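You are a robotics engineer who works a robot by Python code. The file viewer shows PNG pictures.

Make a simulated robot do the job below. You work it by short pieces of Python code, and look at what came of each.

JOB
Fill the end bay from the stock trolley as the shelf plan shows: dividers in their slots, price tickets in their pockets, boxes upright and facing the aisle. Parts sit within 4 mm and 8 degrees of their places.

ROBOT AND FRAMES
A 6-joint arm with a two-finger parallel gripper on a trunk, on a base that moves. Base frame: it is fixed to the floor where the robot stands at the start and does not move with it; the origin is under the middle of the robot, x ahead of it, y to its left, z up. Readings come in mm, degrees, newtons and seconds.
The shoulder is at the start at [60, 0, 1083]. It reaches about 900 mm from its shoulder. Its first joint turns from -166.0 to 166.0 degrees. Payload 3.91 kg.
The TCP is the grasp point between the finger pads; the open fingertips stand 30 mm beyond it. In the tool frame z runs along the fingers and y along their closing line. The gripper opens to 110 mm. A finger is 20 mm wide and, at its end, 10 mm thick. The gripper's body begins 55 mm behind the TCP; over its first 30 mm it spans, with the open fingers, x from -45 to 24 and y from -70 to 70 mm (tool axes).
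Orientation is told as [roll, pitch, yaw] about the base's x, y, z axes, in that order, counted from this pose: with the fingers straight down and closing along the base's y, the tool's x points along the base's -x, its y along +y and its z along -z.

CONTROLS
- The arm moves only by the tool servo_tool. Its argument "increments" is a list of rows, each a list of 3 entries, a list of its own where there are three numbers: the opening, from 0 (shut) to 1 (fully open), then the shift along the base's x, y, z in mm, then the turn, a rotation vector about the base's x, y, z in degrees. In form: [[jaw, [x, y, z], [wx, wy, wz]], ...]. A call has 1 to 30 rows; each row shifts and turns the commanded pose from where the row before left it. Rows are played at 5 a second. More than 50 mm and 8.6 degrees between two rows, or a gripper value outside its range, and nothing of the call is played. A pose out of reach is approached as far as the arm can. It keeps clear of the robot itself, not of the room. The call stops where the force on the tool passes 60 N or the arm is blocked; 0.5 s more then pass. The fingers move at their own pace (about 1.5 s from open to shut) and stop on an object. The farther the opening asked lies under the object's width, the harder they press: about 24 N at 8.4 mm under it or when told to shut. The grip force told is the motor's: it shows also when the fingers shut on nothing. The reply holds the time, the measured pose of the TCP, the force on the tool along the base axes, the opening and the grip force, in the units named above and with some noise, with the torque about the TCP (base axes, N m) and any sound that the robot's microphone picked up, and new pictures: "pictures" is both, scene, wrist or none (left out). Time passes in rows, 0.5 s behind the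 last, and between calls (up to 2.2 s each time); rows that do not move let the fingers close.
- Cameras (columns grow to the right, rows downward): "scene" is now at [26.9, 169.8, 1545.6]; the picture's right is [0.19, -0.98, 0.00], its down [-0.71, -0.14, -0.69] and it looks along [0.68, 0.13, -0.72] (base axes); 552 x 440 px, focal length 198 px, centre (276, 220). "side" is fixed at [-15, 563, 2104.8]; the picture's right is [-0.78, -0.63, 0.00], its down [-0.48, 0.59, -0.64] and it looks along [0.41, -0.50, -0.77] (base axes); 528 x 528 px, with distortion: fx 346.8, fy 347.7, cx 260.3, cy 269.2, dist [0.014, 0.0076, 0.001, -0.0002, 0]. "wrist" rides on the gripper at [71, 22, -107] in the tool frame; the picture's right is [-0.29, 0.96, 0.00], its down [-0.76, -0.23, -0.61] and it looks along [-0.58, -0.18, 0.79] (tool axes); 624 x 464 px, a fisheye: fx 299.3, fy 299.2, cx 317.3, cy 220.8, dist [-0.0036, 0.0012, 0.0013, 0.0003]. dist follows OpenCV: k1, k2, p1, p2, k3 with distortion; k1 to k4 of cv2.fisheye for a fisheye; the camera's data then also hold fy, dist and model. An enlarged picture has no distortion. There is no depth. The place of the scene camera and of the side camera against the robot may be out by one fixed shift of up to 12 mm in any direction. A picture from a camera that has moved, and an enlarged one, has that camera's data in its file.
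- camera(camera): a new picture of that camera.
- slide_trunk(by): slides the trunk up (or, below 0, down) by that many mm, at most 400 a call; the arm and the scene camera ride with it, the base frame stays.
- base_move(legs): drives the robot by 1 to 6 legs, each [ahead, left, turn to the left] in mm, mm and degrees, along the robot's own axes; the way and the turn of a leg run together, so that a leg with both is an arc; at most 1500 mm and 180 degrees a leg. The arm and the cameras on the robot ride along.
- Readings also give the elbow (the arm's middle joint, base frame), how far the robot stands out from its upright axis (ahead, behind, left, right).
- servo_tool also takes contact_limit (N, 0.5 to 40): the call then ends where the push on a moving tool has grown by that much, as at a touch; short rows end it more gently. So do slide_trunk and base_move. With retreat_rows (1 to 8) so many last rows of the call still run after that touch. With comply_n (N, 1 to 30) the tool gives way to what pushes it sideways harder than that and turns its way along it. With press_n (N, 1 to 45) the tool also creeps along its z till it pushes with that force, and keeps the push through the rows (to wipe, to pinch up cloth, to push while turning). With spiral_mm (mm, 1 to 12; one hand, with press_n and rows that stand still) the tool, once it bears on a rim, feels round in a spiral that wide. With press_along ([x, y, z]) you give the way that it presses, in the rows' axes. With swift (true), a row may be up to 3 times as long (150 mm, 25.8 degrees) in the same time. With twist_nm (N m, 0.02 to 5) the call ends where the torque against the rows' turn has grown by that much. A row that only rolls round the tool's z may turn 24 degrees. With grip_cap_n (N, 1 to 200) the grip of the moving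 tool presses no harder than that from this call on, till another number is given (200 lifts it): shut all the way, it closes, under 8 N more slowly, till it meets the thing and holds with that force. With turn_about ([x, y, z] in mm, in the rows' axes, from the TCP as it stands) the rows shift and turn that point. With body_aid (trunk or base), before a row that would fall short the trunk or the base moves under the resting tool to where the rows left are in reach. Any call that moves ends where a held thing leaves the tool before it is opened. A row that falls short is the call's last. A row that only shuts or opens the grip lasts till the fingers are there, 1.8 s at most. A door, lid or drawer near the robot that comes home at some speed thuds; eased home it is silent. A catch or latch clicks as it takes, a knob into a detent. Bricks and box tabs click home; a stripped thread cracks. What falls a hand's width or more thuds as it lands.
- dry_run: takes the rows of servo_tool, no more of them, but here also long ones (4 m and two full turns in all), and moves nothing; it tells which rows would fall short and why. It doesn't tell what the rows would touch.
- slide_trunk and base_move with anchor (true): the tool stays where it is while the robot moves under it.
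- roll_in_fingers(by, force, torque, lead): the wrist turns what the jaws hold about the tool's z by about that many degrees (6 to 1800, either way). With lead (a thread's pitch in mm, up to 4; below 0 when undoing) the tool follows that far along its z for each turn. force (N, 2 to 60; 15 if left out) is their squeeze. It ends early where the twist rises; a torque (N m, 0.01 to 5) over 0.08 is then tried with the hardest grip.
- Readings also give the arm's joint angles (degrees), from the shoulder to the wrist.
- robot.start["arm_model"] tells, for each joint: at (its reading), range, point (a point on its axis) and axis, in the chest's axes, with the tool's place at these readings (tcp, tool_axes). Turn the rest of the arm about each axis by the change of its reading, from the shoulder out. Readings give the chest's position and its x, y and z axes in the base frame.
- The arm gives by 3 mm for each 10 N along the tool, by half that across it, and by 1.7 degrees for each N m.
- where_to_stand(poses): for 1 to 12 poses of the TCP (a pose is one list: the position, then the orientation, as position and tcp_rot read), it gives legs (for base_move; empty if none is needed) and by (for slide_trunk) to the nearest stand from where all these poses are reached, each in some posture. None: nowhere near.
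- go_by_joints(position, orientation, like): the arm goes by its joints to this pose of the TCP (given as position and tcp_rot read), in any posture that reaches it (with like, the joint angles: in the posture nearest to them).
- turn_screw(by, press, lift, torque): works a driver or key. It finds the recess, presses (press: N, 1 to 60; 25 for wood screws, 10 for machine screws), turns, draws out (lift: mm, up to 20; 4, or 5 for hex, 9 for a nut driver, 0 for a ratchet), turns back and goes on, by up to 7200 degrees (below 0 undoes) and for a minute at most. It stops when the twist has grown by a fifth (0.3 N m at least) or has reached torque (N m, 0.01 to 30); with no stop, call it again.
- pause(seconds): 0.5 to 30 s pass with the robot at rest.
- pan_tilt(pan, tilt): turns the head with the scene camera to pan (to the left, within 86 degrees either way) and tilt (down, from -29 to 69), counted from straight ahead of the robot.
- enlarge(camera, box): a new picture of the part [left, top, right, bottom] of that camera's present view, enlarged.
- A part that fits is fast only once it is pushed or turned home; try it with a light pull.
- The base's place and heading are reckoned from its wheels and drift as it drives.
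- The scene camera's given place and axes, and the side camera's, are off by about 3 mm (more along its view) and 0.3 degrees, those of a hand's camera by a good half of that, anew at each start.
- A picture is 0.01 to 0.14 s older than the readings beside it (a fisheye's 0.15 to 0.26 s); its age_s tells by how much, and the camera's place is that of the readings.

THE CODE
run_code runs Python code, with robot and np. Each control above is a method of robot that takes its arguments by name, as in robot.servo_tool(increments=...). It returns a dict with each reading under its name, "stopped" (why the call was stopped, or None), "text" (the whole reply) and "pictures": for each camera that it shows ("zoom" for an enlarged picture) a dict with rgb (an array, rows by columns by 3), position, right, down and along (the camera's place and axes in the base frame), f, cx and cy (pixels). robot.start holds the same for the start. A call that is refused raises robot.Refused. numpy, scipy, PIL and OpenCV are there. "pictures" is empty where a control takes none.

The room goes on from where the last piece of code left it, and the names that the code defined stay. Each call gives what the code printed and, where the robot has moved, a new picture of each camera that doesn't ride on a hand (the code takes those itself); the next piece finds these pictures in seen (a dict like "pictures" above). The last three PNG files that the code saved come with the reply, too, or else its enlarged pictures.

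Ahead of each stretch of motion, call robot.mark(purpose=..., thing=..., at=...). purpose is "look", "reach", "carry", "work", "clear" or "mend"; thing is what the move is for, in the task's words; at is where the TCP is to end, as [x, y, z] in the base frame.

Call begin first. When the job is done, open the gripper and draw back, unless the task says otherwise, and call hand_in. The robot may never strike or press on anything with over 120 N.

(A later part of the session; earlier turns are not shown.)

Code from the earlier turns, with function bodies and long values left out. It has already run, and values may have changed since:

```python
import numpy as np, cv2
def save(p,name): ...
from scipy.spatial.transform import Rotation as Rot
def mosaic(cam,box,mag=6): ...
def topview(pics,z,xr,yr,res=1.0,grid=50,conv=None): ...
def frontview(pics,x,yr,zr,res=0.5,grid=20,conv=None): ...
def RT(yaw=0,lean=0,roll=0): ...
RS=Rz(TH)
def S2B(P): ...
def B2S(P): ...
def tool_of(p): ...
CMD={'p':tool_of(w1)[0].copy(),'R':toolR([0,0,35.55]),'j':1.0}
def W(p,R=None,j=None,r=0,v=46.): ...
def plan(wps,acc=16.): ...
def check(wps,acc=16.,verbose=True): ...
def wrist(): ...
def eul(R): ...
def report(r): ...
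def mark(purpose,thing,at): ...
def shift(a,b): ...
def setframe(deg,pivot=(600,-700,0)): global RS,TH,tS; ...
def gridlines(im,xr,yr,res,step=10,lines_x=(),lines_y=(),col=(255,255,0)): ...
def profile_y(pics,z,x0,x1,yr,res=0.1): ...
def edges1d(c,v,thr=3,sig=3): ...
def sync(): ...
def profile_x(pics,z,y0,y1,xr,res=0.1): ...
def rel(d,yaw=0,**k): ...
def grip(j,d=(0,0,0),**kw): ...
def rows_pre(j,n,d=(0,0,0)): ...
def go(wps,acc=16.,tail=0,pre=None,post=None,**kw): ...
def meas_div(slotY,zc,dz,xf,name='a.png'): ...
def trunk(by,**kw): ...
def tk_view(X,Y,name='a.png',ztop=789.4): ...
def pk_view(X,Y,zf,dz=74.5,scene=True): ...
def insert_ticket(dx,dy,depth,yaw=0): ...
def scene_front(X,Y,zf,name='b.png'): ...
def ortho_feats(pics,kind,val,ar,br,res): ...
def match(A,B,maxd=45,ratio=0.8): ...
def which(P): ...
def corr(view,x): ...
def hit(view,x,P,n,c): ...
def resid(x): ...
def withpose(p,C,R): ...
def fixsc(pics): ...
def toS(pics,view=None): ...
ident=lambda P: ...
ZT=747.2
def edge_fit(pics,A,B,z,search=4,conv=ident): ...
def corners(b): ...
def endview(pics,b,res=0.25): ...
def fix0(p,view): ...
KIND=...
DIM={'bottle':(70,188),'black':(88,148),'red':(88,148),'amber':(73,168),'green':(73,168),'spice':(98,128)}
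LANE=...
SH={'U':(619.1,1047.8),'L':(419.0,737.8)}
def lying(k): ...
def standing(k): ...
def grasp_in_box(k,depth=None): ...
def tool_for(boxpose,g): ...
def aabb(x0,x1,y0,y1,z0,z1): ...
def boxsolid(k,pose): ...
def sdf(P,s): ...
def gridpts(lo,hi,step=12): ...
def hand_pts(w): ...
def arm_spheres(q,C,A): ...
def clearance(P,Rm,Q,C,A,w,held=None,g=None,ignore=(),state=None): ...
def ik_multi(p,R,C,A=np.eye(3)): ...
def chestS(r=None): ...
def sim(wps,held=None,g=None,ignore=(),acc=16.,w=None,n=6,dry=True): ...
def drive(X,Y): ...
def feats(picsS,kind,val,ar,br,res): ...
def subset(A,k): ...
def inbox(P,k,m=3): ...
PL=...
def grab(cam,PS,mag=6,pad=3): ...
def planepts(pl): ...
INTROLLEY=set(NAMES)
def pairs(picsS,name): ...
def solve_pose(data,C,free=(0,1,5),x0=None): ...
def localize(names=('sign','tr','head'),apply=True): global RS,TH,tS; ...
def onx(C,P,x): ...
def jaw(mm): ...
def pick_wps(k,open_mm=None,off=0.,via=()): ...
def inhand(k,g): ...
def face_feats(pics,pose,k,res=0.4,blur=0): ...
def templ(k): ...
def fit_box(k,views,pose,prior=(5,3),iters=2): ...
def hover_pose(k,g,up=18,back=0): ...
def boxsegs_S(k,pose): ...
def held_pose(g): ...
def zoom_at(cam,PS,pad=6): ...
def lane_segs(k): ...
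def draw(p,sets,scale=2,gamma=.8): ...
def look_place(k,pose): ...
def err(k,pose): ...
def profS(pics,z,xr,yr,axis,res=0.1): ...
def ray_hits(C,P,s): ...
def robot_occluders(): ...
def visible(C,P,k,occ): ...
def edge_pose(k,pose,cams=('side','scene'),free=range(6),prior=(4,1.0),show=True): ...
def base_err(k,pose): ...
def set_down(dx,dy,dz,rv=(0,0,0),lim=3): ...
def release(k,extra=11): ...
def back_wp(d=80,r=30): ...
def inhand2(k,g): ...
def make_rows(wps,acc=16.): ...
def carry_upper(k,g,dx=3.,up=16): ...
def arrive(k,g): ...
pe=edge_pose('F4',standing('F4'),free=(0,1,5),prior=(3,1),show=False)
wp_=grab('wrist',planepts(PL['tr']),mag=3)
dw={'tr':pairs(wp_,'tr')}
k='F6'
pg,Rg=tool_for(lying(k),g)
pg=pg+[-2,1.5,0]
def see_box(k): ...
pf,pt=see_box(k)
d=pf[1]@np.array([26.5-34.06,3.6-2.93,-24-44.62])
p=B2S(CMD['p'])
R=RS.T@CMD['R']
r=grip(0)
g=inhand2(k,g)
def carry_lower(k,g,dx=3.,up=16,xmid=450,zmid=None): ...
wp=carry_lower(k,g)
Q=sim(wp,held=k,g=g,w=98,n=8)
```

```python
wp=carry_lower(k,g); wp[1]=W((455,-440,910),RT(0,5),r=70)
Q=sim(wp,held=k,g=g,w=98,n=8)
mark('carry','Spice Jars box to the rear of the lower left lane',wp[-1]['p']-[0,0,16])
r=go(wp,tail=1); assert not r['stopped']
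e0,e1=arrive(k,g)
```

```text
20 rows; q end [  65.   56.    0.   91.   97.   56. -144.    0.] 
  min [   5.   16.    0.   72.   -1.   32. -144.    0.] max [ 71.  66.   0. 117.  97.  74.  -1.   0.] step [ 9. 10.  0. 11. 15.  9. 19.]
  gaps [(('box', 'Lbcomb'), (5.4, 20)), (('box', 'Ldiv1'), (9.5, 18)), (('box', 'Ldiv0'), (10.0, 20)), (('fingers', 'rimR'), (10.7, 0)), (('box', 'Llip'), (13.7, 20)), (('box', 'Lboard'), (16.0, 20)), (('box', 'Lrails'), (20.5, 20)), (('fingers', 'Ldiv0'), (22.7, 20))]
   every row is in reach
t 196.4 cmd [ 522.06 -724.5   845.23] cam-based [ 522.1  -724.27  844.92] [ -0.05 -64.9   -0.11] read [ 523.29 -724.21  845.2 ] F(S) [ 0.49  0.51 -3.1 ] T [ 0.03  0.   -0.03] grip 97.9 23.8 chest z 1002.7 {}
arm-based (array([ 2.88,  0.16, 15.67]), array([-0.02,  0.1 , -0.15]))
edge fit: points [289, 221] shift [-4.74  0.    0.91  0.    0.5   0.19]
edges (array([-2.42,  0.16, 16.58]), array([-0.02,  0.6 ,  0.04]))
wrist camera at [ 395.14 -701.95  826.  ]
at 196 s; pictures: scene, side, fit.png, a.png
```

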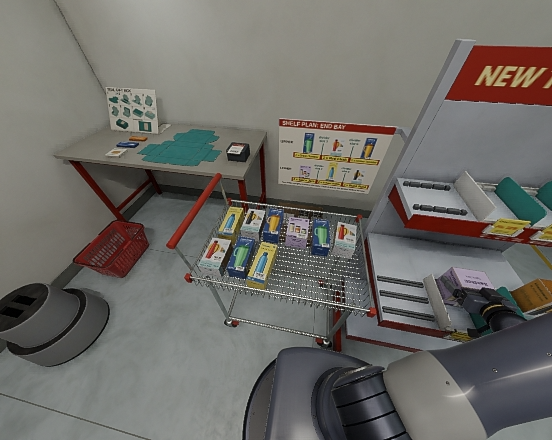

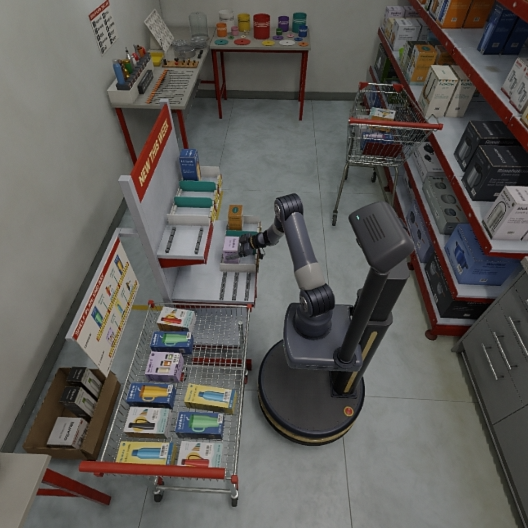

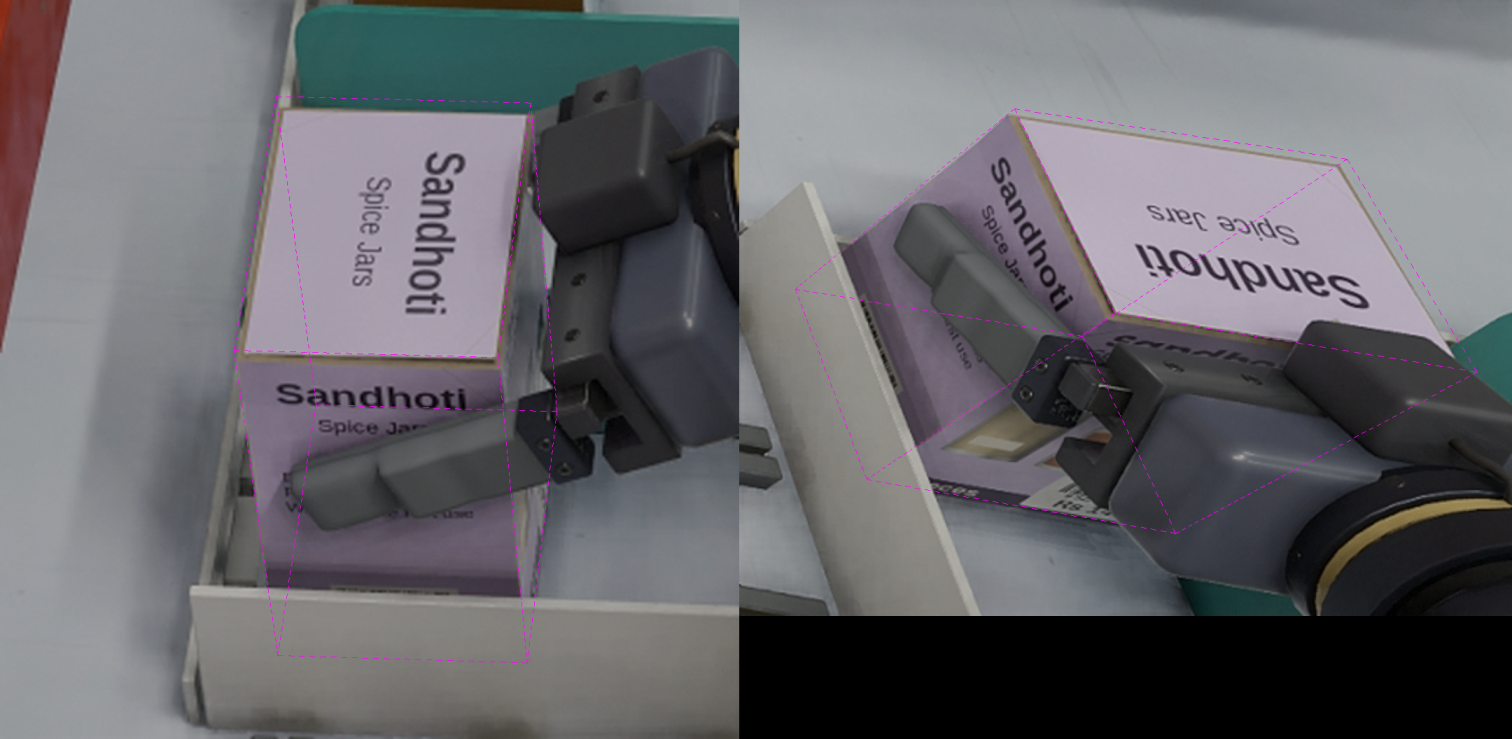

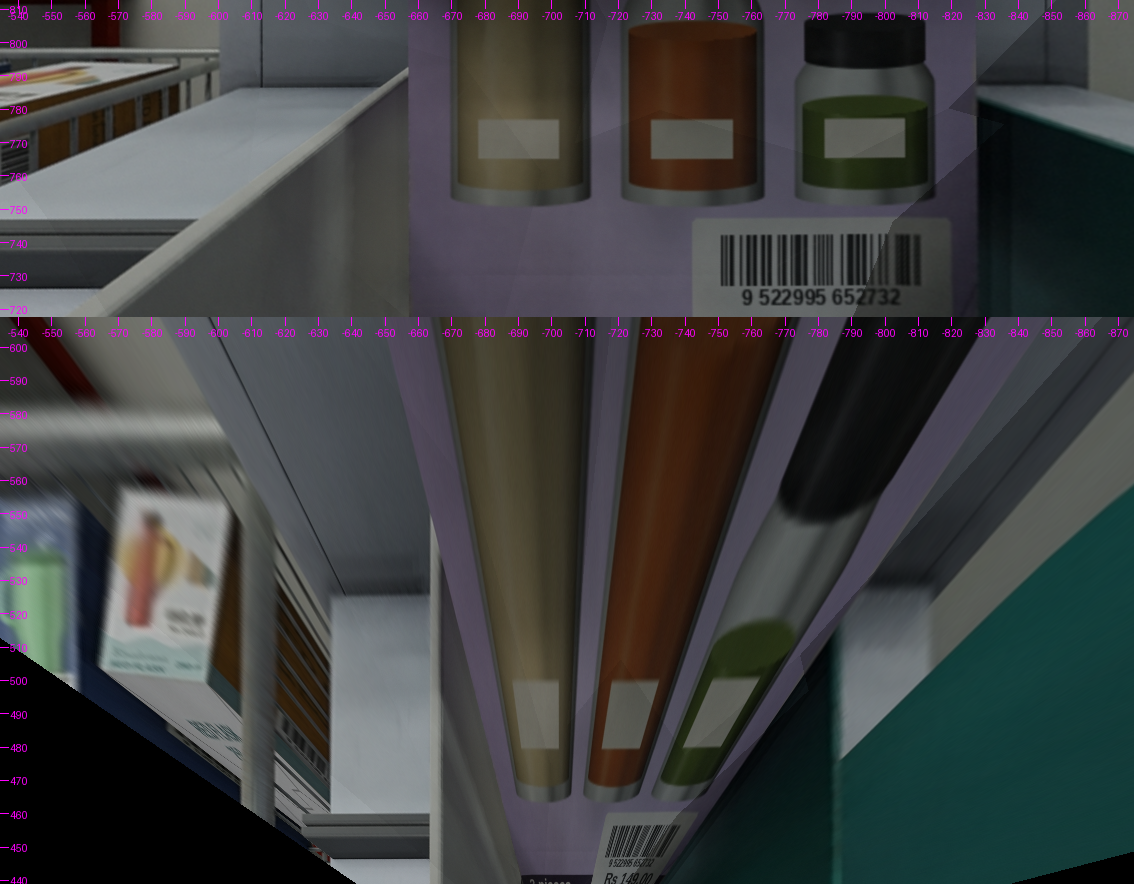

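```python
pose=held_pose(g); pose=(pose[0]-[0,0,3.3],pose[1])
pe=edge_pose(k,pose,free=(0,4,5),prior=(4,.5)); e1=base_err(k,pe); print(e1)
dx=float(np.clip(-e1[0][0],-3,3))
r=set_down(dx,-0.4,19)
pose=held_pose(g); print('arm-based',base_err(k,pose)); pose=(pose[0]-[0,0,3.3],pose[1])
pe=edge_pose(k,pose,free=(0,4,5),prior=(4,.5)); print('edges',base_err(k,pe))
```

```text
edge fit: points [283, 221] shift [-4.71  0.    0.    0.    0.11  0.33]
(array([-1.95,  0.16, 12.37]), array([-0.02,  0.2 ,  0.18]))
stopped: stopped in row 6: the force on the tool changed by as much as was asked; the commanded pose now lies on the row's line, as far along as the tool got
t 198.2 cmd [ 524.01 -724.9   830.24] cam-based [ 523.9  -723.57  830.24] [  0.08 -64.88  -0.16] read [ 523.75 -724.42  830.7 ] F(S) [ 0.08 -0.92 -0.6 ] T [ 0.   -0.03  0.  ] grip 97.9 23.9 chest z 1002.7 {}
arm-based (array([4.64, 0.96, 0.98]), array([ 0.03,  0.12, -0.09]))
edge fit: points [260, 180] shift [-4.19  0.    0.    0.    0.63  0.49]
edges (array([-0.24,  0.95, -2.31]), array([0.03, 0.75, 0.4 ]))
at 198 s; pictures: scene, side, fit.png
```

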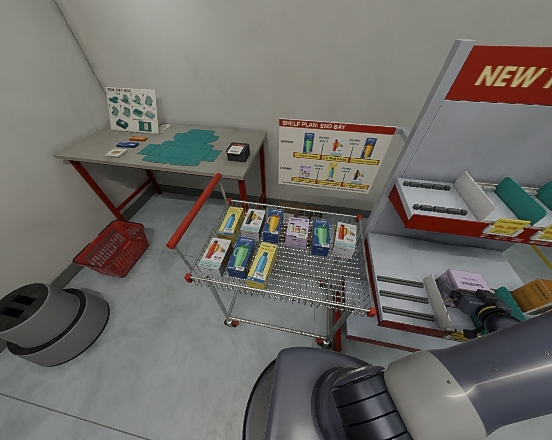

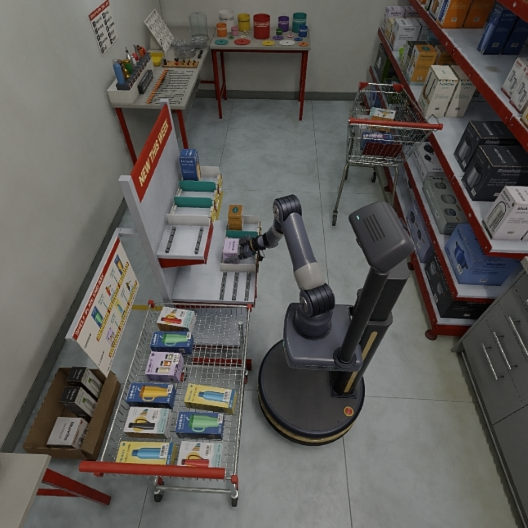

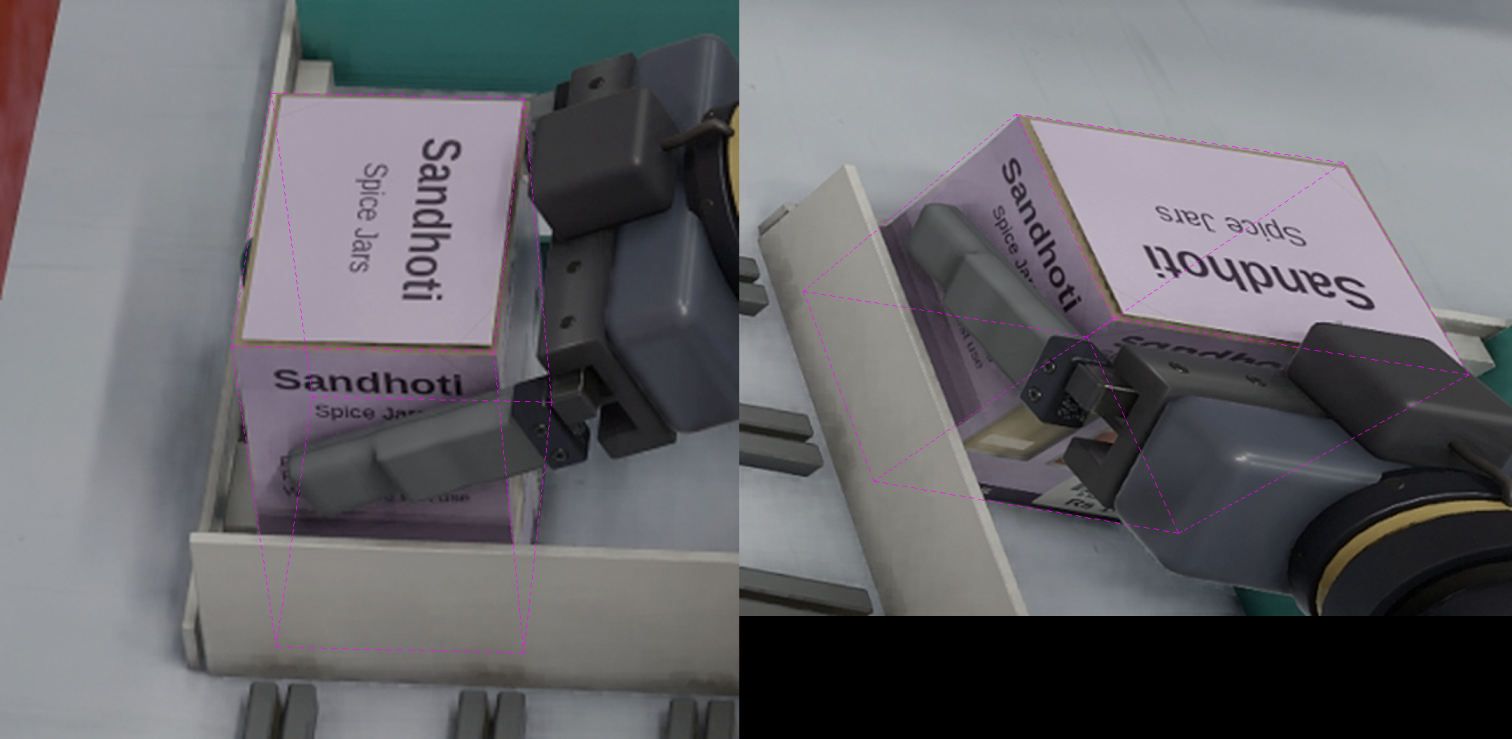

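```python
r=release(k,extra=12)
k='F3'; wp,g=pick_wps(k,open_mm=84,off=0.,via=[back_wp(95,25),W((450,-400,895),RT(0,8),j=jaw(84),r=80)])
wp[1]['j']=None; 
for w_ in wp[-2:]: w_['p']=w_['p']+[-3,0,-1]
Q=sim(wp,n=5); print([round(x[0],2) for x in plan(wp)[0]])
mark('reach','School Bottle box',wp[-1]['p'])
r=go(wp); assert not r['stopped']
r=grip(0); assert 67<r['grip_width']<72
g=inhand2(k,g); INTROLLEY.discard(k)
def placed(k):
    st=standing(k); pe=edge_pose(k,(st[0]+[0,2.5,0],st[1]),free=(0,1,5),prior=(3,1)); e=base_err(k,pe); print(k,'placed (Y reads about 2.5 high):',e); return e
placed('F6')
wp=carry_lower(k,g,dx=4.3); wp[1]=W((465,-420,935),RT(0,10),r=80); Q=sim(wp,held=k,g=g,w=70,n=8)
```

```text
t 199.0 cmd [ 524.01 -724.9   830.24] cam-based [ 523.51 -723.79  830.29] [  0.17 -64.86  -0.24] read [ 523.36 -724.63  830.7 ] F(S) [ 0.07 -0.42 -0.4 ] T [ 0.02  0.02 -0.05] grip 110.0 0.1 chest z 1002.8 {'mean force': [0.04, -0.11, -0.59]}
26 rows; q end [-30.  71.   0.  59.  15.  71.  28.   0.] 
  min [ -30.   16.    0.   59.    0.   23. -146.    0.] max [ 74.  71.   0. 123.  98.  78.  29.   0.] step [10.  7.  0. 10. 14.  9. 19.]
  gaps [(('fingers', 'F6'), (5.6, 0)), (('fingers', 'F2'), (6.1, 24)), (('fingers', 'F3'), (6.7, 26)), (('fingers', 'Ldiv0'), (7.7, 0)), (('fingers', 'Ldiv1'), (11.7, 0))]
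   every row is in reach
[1.0, 1.0, 1.0, 1.0, 1.0, 1.0, 1.0, 1.0, 1.0, 1.0, 1.0, 1.0, 1.0, 1.0, 1.0, 1.0, 0.76, 0.76, 0.76, 0.76, 0.76, 0.76, 0.76, 0.76, 0.76, 0.76]
t 205.3 cmd [556.97 -30.12 722.2 ] cam-based [557.59 -28.07 723.22] [ 0.01 25.   -5.19] read [556.85 -28.03 721.7 ] F(S) [1.12 0.19 0.3 ] T [-0.    0.01 -0.02] grip 84.1 0.0 chest z 1003.8 {}
t 206.4 cmd [556.97 -30.12 722.2 ] cam-based [557.34 -28.58 723.33] [-0.06 25.03 -5.24] read [556.64 -28.5  721.9 ] F(S) [-0.7  -0.12  0.7 ] T [ 0.05 -0.05  0.02] grip 69.6 22.4 chest z 1003.7 {'mean force': [0.07, -0.09, -0.11]}
in hand: matches [72] err 0.13 grasp point in box [ 12.08   0.35 -17.16] (planned [ 10.   0. -24.] ) turn [-1.59 -3.06 -0.01]
edge fit: points [313, 318] shift [ 0.75 -2.05  0.    0.    0.   -0.02]
F6 placed (Y reads about 2.5 high): (array([0.75, 0.45, 0.  ]), array([ 0.  ,  0.  , -0.02]))
27 rows; q end [  70.   65.    0.   66.   82.   60. -124.    0.] 
  min [ -30.   13.    0.   60.    0.   35. -124.    0.] max [ 76.  71.   0. 116.  82.  78.  29.   0.] step [10.  7.  0.  9. 13.  6. 18.]
  gaps [(('box', 'F6'), (0.7, 21)), (('box', 'Lbcomb'), (4.7, 27)), (('box', 'Llip'), (12.4, 27)), (('fingers', 'F2'), (13.1, 0)), (('box', 'Lboard'), (16.0, 27)), (('box', 'rimF'), (18.1, 0)), (('box', 'Ldiv0'), (20.1, 18)), (('fingers', 'F6'), (21.0, 26))]
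   every row is in reach
at 206 s; pictures: scene, side, face.png, fit.png
```

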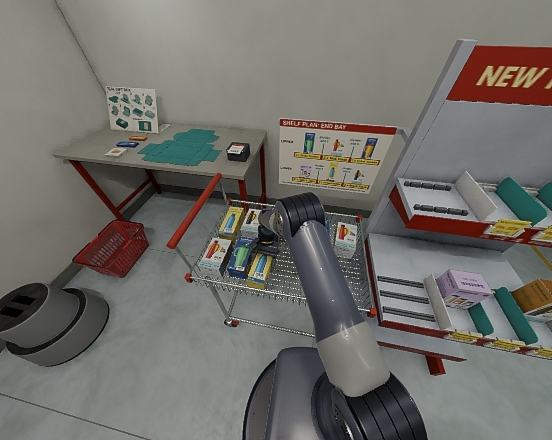

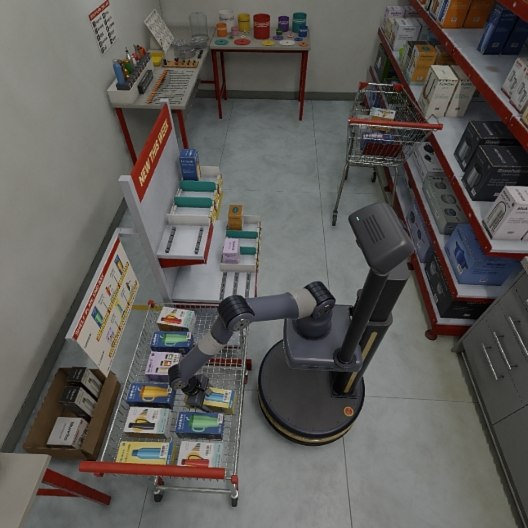

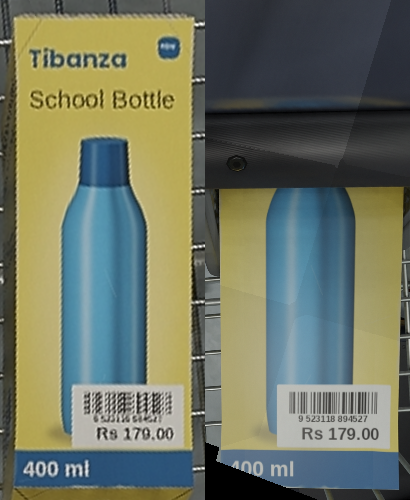

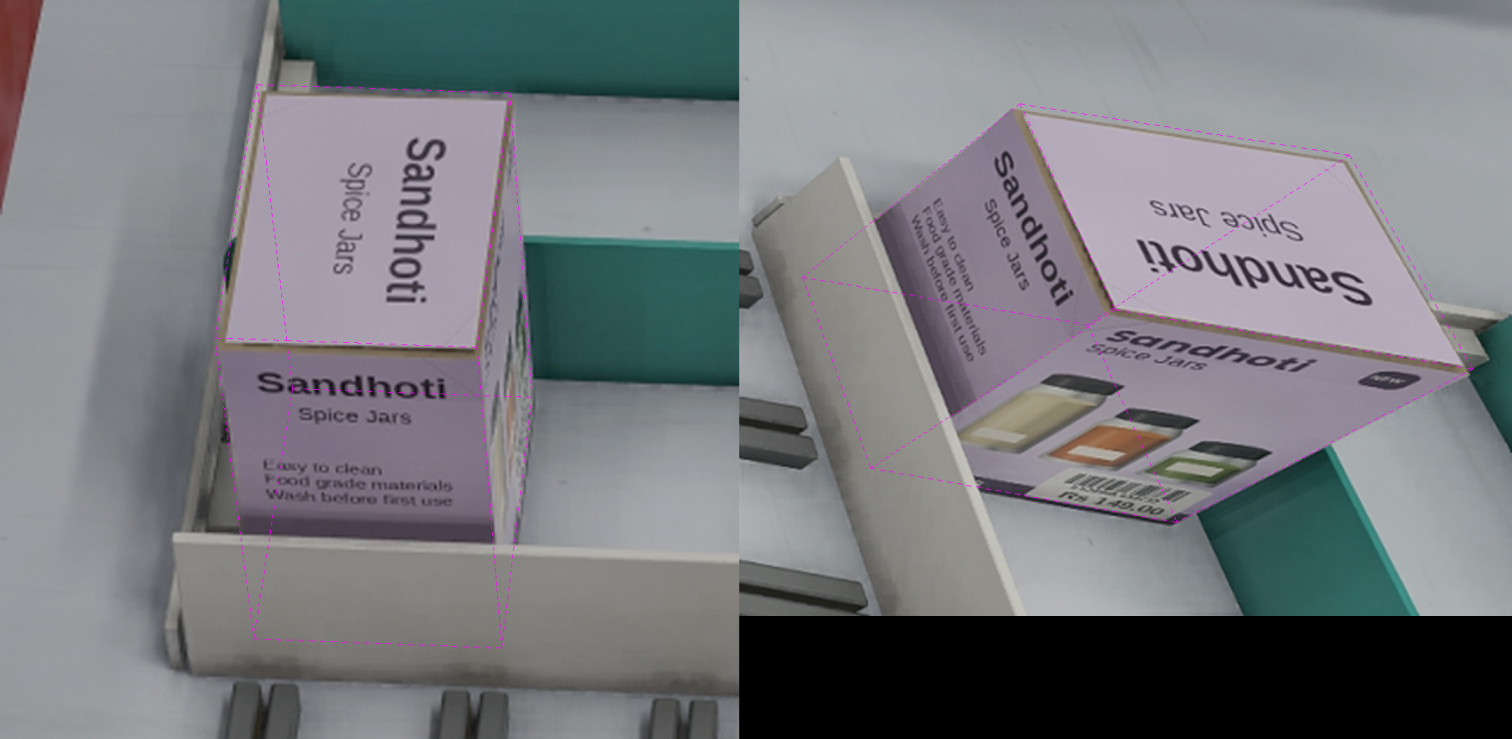

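```python
def inhand2(k,g):
    pt,Rt=tool_of(wrist()); pt=B2S(pt); Rt=RS.T@Rt; Rb=Rt@g[1].T; pb=pt-Rb@g[0]; Wd_,H=DIM[KIND[k]]
    pts=np.array([[a,b,0] for a in(-H/2,0,H/2) for b in(-Wd_/2,0,Wd_/2)])@Rb.T+pb
    pics=grab('wrist',pts,mag=3); pose,n,e=fit_box(k,[pics],(pb,Rb),prior=(3,0.01))
    g2=(pose[1].T@(pt-pose[0]),pose[1].T@Rt)
    print('in hand: matches',n,'err',e,'grasp point in box',g2[0],'(planned',g[0],') turn',Rot.from_matrix(g2[1]@grasp_in_box(k)[1].T).as_rotvec(degrees=True))
    return (g2[0]*[1,0,1],g[1])
g=inhand2(k,grasp_in_box(k))
wp=carry_lower(k,g,dx=4.3,xmid=415); wp[1]=W((450,-420,935),RT(0,10),r=80); wp[2]['r']=40; Q=sim(wp,held=k,g=g,w=70,n=8)
```

```text
in hand: matches [70] err 0.19 grasp point in box [ 11.13   0.93 -21.11] (planned [ 10.   0. -24.] ) turn [-0. -0. -0.]
28 rows; q end [  70.   65.    0.   66.   82.   60. -124.    0.] 
  min [ -30.   10.    0.   60.    0.   36. -124.    0.] max [ 80.  71.   0. 119.  82.  78.  29.   0.] step [10.  7.  0.  9. 12.  6. 19.]
  gaps [(('box', 'Lbcomb'), (4.7, 28)), (('box', 'Llip'), (12.4, 28)), (('fingers', 'F2'), (13.1, 0)), (('box', 'Lboard'), (16.0, 28)), (('box', 'rimF'), (19.1, 3)), (('fingers', 'F6'), (21.0, 27)), (('box', 'Ldiv0'), (22.0, 18)), (('box', 'Ldiv1'), (22.5, 26))]
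   every row is in reach
at 206 s; pictures: scene, side, face.png
```

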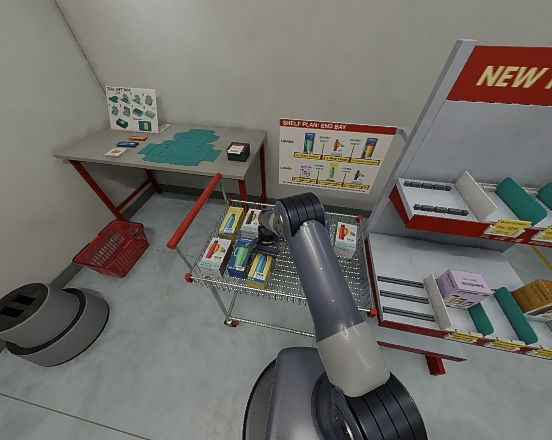

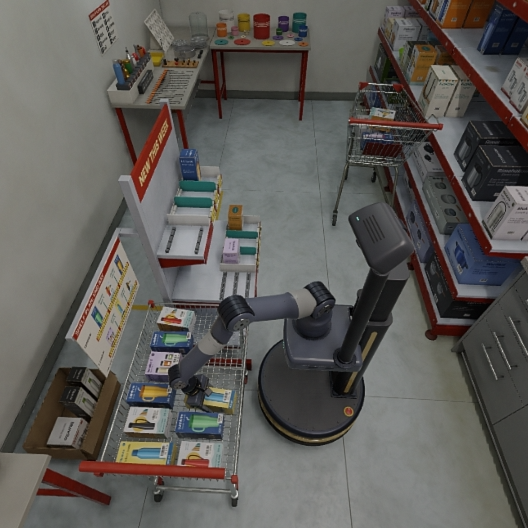

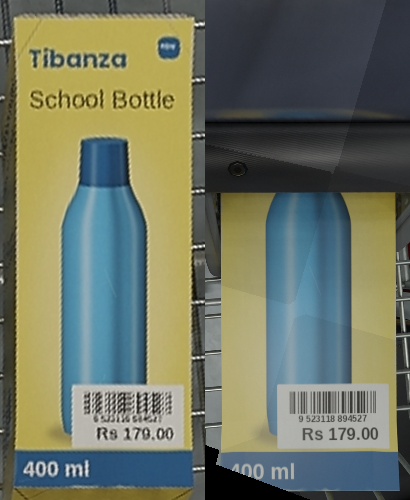

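```python
def arrive(k,g):
    pose=held_pose(g); e0=base_err(k,pose); print('arm-based',e0)
    pe=edge_pose(k,(pose[0]-[4.3,0,3.3],pose[1]),free=(0,4,5),prior=(3,.5)); e1=base_err(k,pe); print('edges',e1)
    s,y=LANE[KIND[k]]; xc,zf=SH[s]
    Wm=toS(mosaic('wrist',[40,0,624,200],mag=3)); print('wrist camera at',Wm[0]['position'])
    save(np.vstack([frontview(Wm,xc+162,(y-130,y+150),(zf-20,zf+75),res=0.3,grid=10,conv=ident),topview(Wm,zf+61,(xc+10,xc+150),(y-130,y+150),res=0.3,grid=10,conv=ident)]),'a.png')
    return e0,e1
mark('carry','School Bottle box to the rear of the lower middle lane',wp[-1]['p']-[0,0,16])
r=go(wp,tail=1); assert not r['stopped']
e0,e1=arrive(k,g)
```

```text
t 213.2 cmd [ 522.71 -844.5   858.93] cam-based [ 521.51 -843.13  858.23] [ -0.34 -64.71   0.25] read [ 523.24 -842.42  859.4 ] F(S) [ 0.26  0.19 -1.3 ] T [-0.02  0.01  0.02] grip 69.6 22.9 chest z 1004.4 {}
arm-based (array([ 2.57,  1.08, 15.23]), array([-0.15,  0.29, -0.06]))
edge fit: points [321, 256] shift [-0.67  0.    0.    0.   -0.16  0.66]
edges (array([-2.14,  1.08, 11.93]), array([-0.15,  0.14,  0.6 ]))
wrist camera at [ 394.46 -821.05  839.7 ]
at 213 s; pictures: scene, side, fit.png, a.png
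```

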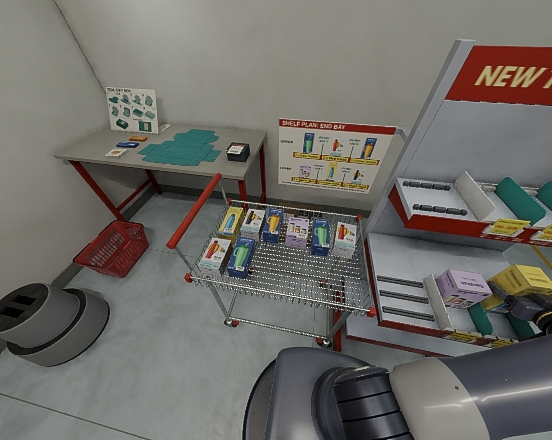

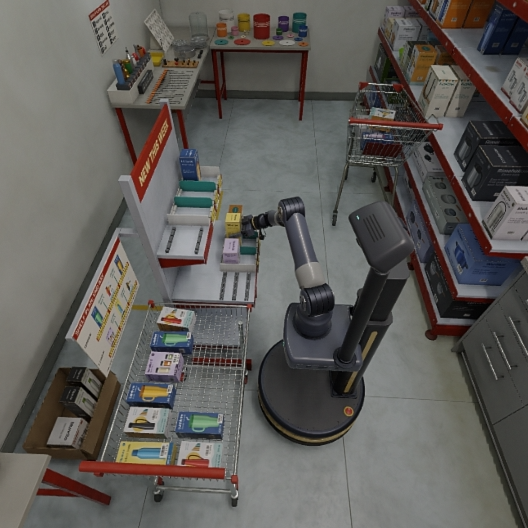

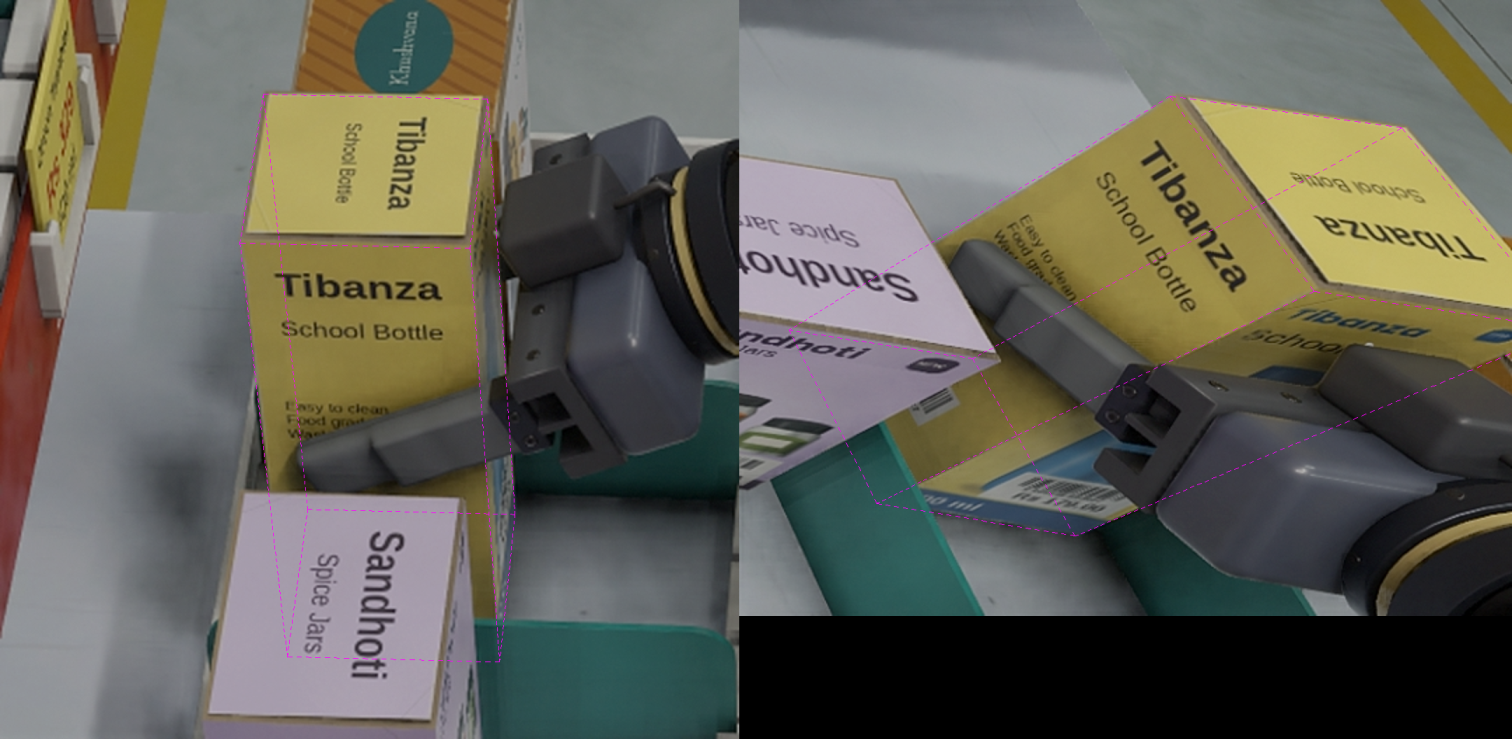

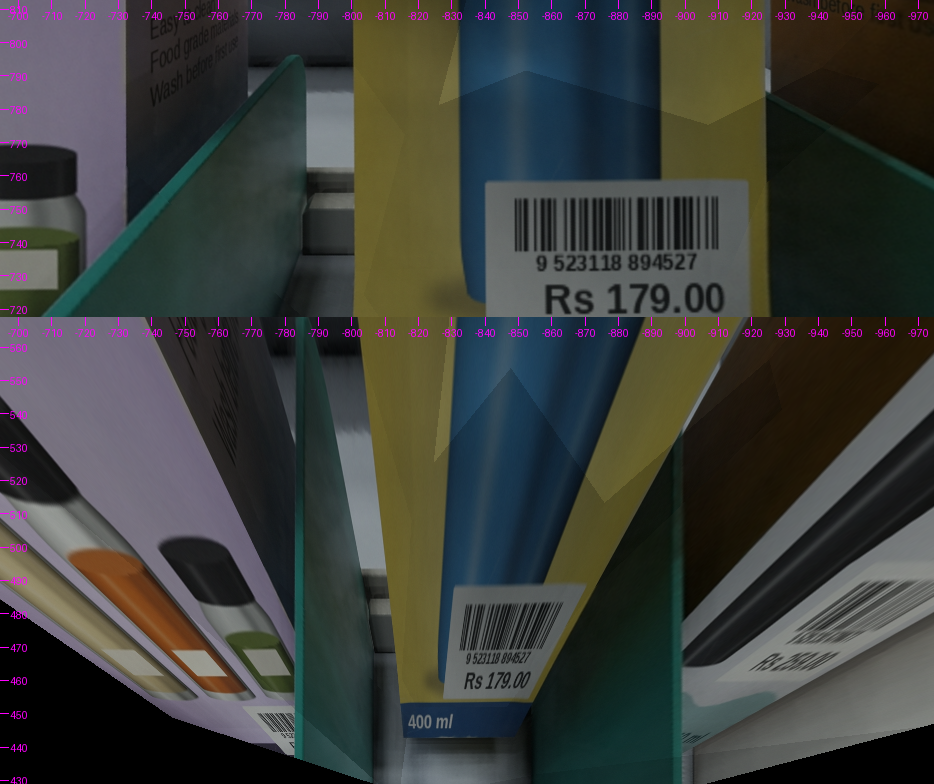

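```python
def finish(k,g,dx,dy,dz=19,rv=(0,0,0)):
    r=set_down(dx,dy,dz,rv=rv)
    pose=held_pose(g); e0=base_err(k,pose); print('arm-based',e0)
    pe=edge_pose(k,(pose[0]-[4.3,0,3.3],pose[1]),free=(0,4,5),prior=(3,.5)); e1=base_err(k,pe); print('edges',e1)
    ok=abs(e0[0][2])<3 and abs(e1[0][0])<1.8 and abs(e0[0][1])<2.6; print('ok',ok); return ok
ok=finish(k,g,2.1,-0.3); assert ok
r=release(k,extra=14)
k='F2'; wp,g=pick_wps(k,open_mm=86,off=-1.5,via=[back_wp(95,25),W((440,-400,905),RT(0,8),r=80)])
for w_ in wp[-2:]: w_['p']=w_['p']+[-3,0,-1]
Q=sim(wp,n=6); print([round(x[0],2) for x in plan(wp)[0]])
```

```text
stopped: stopped in row 6: the force on the tool changed by as much as was asked; the commanded pose now lies on the row's line, as far along as the tool got
t 215.0 cmd [ 524.81 -844.8   844.19] cam-based [ 524.37 -842.75  844.19] [ -0.37 -65.     0.19] read [ 523.97 -842.94  843.6 ] F(S) [-0.42 -0.93 -0.3 ] T [ 0.02 -0.04  0.  ] grip 69.6 22.4 chest z 1004.3 {}
arm-based (array([5.96, 1.42, 1.26]), array([-0.16, -0.  , -0.15]))
edge fit: points [301, 261] shift [-1.7   0.    0.    0.   -0.03  0.69]
edges (array([ 0.03,  1.42, -2.04]), array([-0.16, -0.03,  0.54]))
ok True
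t 215.6 cmd [ 524.81 -844.8   844.19] cam-based [ 524.47 -842.47  844.33] [ -0.23 -64.98   0.07] read [ 524.07 -842.64  843.8 ] F(S) [-0.21  0.4  -0.7 ] T [0.01 0.02 0.03] grip 83.6 0.0 chest z 1004.4 {'mean force': [0.25, -0.23, 0.0]}
30 rows; q end [-37.  85.   0.  29.  15.  87.  34.   0.] 
  min [ -37.   14.    0.   29.   -0.   28. -127.    0.] max [ 78.  85.   0. 122.  83.  93.  35.   0.] step [10.  7.  0. 12. 13.  7. 19.]
  gaps [(('fingers', 'F2'), (5.0, 27)), (('fingers', 'F3'), (6.7, 0)), (('fingers', 'F1'), (9.0, 29)), (('body', 'F3'), (9.7, 0)), (('body', 'F2'), (12.2, 30)), (('fingers', 'F6'), (14.3, 2))]
   every row is in reach
[0.76, 0.76, 0.76, 0.76, 0.76, 0.76, 0.76, 0.76, 0.76, 0.76, 0.76, 0.76, 0.76, 0.76, 0.78, 0.78, 0.78, 0.78, 0.78, 0.78, 0.78, 0.78, 0.78, 0.78, 0.78, 0.78, 0.78, 0.78, 0.78, 0.78]
at 216 s; pictures: scene, side, fit.png
```

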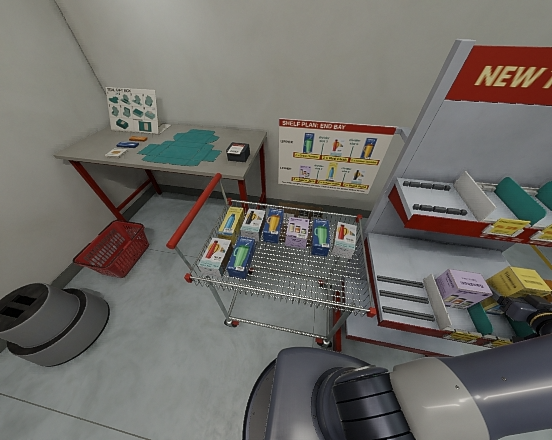

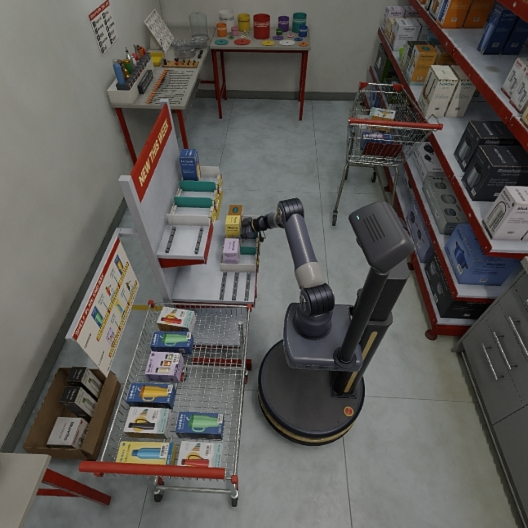

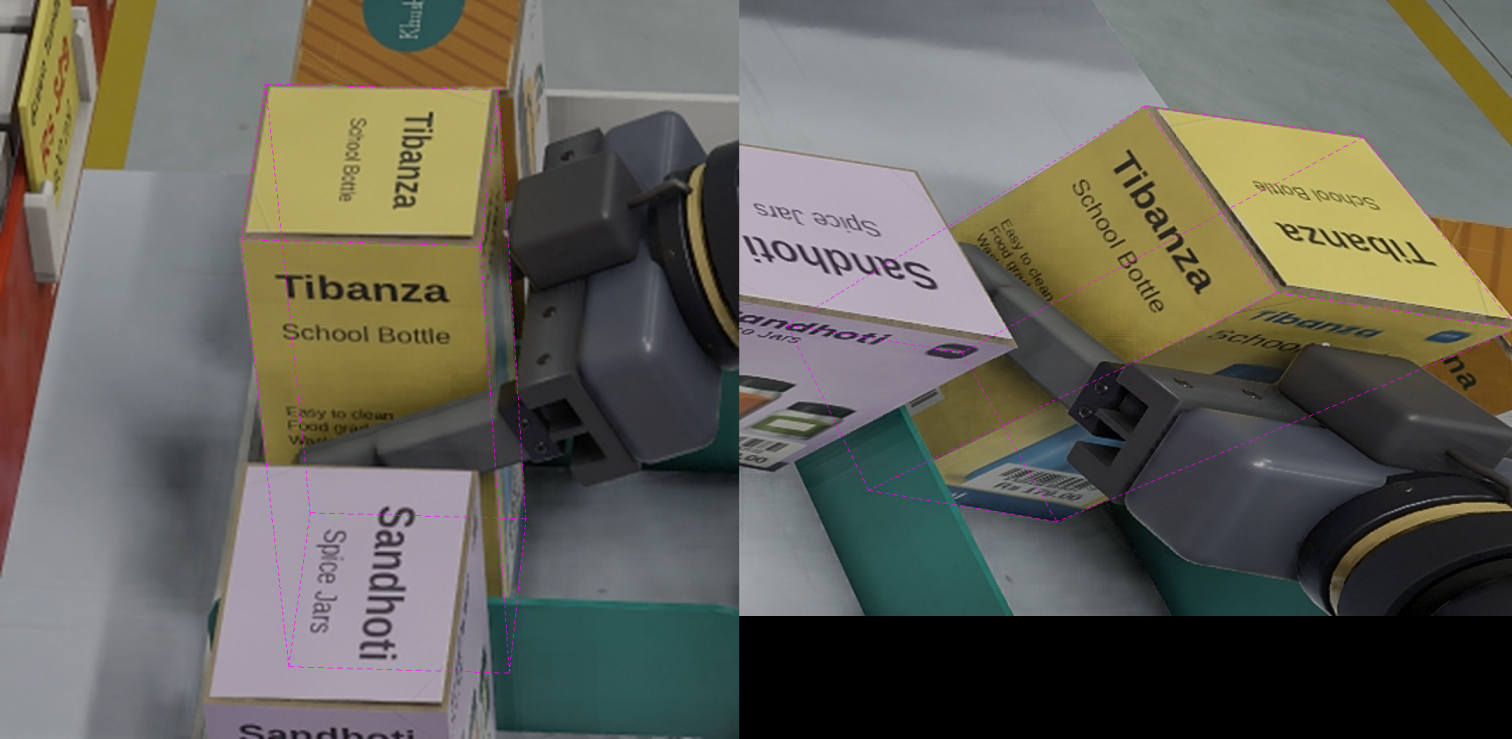

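```python
wp,g=pick_wps(k,open_mm=88,off=-0.8,via=[back_wp(95,25),W((440,-400,905),RT(0,8),r=80)])
for w_ in wp[-2:]: w_['p']=w_['p']+[-3,0,-1]
assert len(plan(wp)[0])<=30
mark('reach','Green Tumbler box',wp[-1]['p'])
r=go(wp); assert not r['stopped']
r=grip(0); assert 70<r['grip_width']<75
g=inhand2(k,g); INTROLLEY.discard(k)
placed('F3')
wp=carry_upper(k,g,dx=4.3); wp[1]=W((480,-300,1000),RT(0,8),r=110,v=48.5); wp[2]['p'][0]=505
Q=sim(wp,held=k,g=g,w=73,n=8,acc=19); print(Q[::3,:7].round(0))
```

```text
t 222.8 cmd [585.35  69.74 722.2 ] cam-based [586.98  72.76 721.25] [-0.04 24.94 -0.05] read [587.15  73.35 723.2 ] F(S) [ 0.   0.  -0.4] T [ 0.01  0.01 -0.02] grip 87.8 0.0 chest z 1004.2 {}
t 223.9 cmd [585.35  69.74 722.2 ] cam-based [586.94  72.3  721.05] [-0.1  25.02 -0.07] read [587.08  72.91 723.  ] F(S) [ 0.45 -0.57 -0.5 ] T [ 0.09  0.07 -0.05] grip 73.6 24.2 chest z 1004.2 {'mean force': [-0.03, -0.18, 0.0]}
in hand: matches [65] err 0.18 grasp point in box [ 15.46   0.97 -23.45] (planned [ 14.   0. -24.] ) turn [-0. -0. -0.]
edge fit: points [354, 350] shift [-0.73  0.47  0.    0.    0.    0.35]
F3 placed (Y reads about 2.5 high): (array([-0.73,  2.97,  0.  ]), array([0.  , 0.  , 0.35]))
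28 rows; q end [ 46.  43.   0.  49.  59.  50. -70.   0.] 
  min [-37.  -2.   0.  29.  -1.  50. -82.   0.] max [ 63.  84.   0. 109.  64.  92.  35.   0.] step [10.  9.  0. 14.  9.  7. 13.]
  gaps [(('box', 'Ubcomb'), (4.7, 28)), (('box', 'Ulip'), (12.4, 28)), (('fingers', 'F1'), (14.8, 0)), (('box', 'Uboard'), (16.0, 28)), (('box', 'Udiv0'), (19.4, 23)), (('box', 'Utick0'), (21.0, 24)), (('box', 'Udiv1'), (21.2, 27)), (('body', 'F1'), (21.4, 0))]
   every row is in reach
[[-37.  84.   0.  29.  15.  87.  33.]
 [-37.  76.   0.  33.  15.  92.  35.]
 [-32.  50.   0.  67.   9.  76.  29.]
 [-23.  28.   0.  93.   2.  63.  22.]
 [ -6.   8.   0. 107.  -1.  57.   6.]
 [ 21.  -2.   0. 108.  11.  52. -26.]
 [ 47.   2.   0.  98.  38.  54. -63.]
 [ 63.  16.   0.  81.  60.  64. -82.]
 [ 53.  31.   0.  62.  61.  56. -75.]
 [ 46.  42.   0.  48.  58.  51. -68.]]
at 224 s; pictures: scene, side, face.png, fit.png
```

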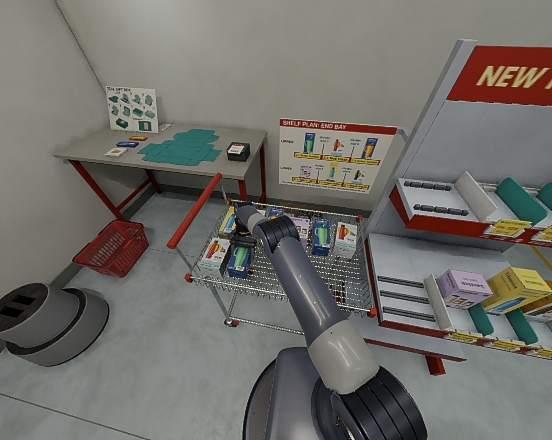

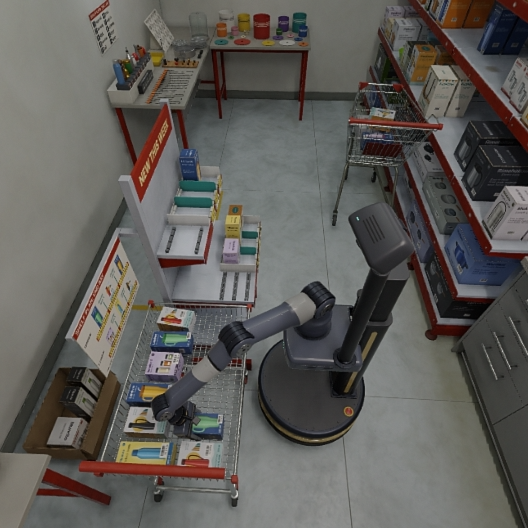

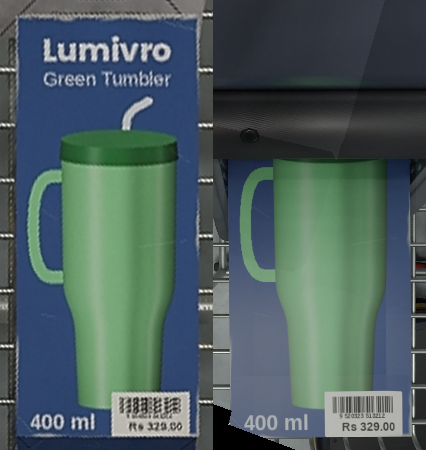

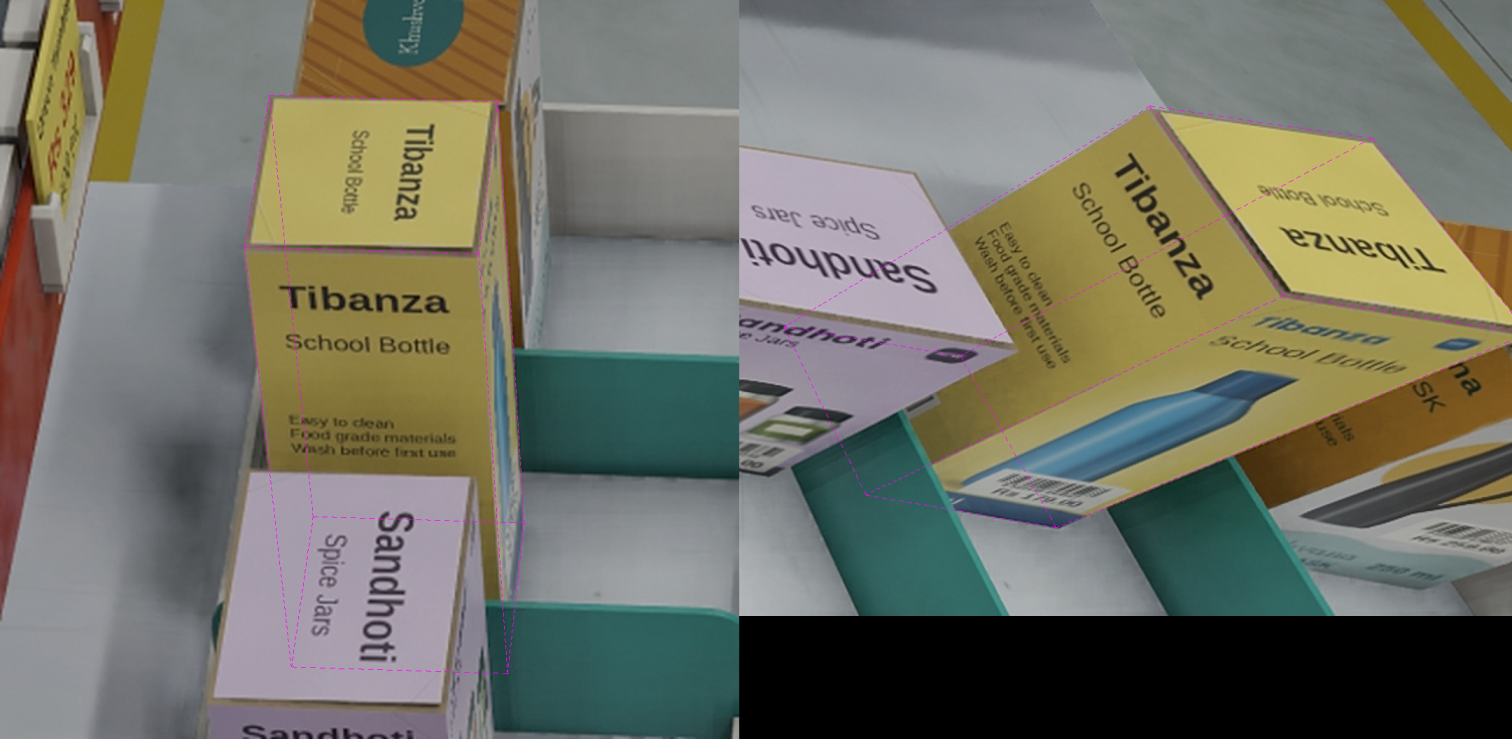

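```python
mark('carry','Green Tumbler box to the rear of the upper left lane',wp[-1]['p']-[0,0,16])
r=go(wp,tail=1,acc=19); assert not r['stopped']
e0,e1=arrive(k,g)
```

```text
t 230.7 cmd [ 725.15 -725.3  1163.26] cam-based [ 724.98 -723.03 1162.88] [ -0.27 -65.     0.53] read [ 725.2  -724.09 1162.8 ] F(S) [ 0.72 -0.88 -2.4 ] T [-0.    0.05  0.  ] grip 73.6 23.1 chest z 1003.7 {}
arm-based (array([ 4.13,  2.13, 15.62]), array([-0.12, -0.  ,  0.28]))
edge fit: points [279, 230] shift [-1.38  0.    0.    0.   -0.85  0.34]
edges (array([-0.3 ,  2.13, 12.33]), array([-0.12, -0.85,  0.62]))
wrist camera at [ 597.89 -701.69 1143.7 ]
at 231 s; pictures: scene, side, fit.png, a.png
```

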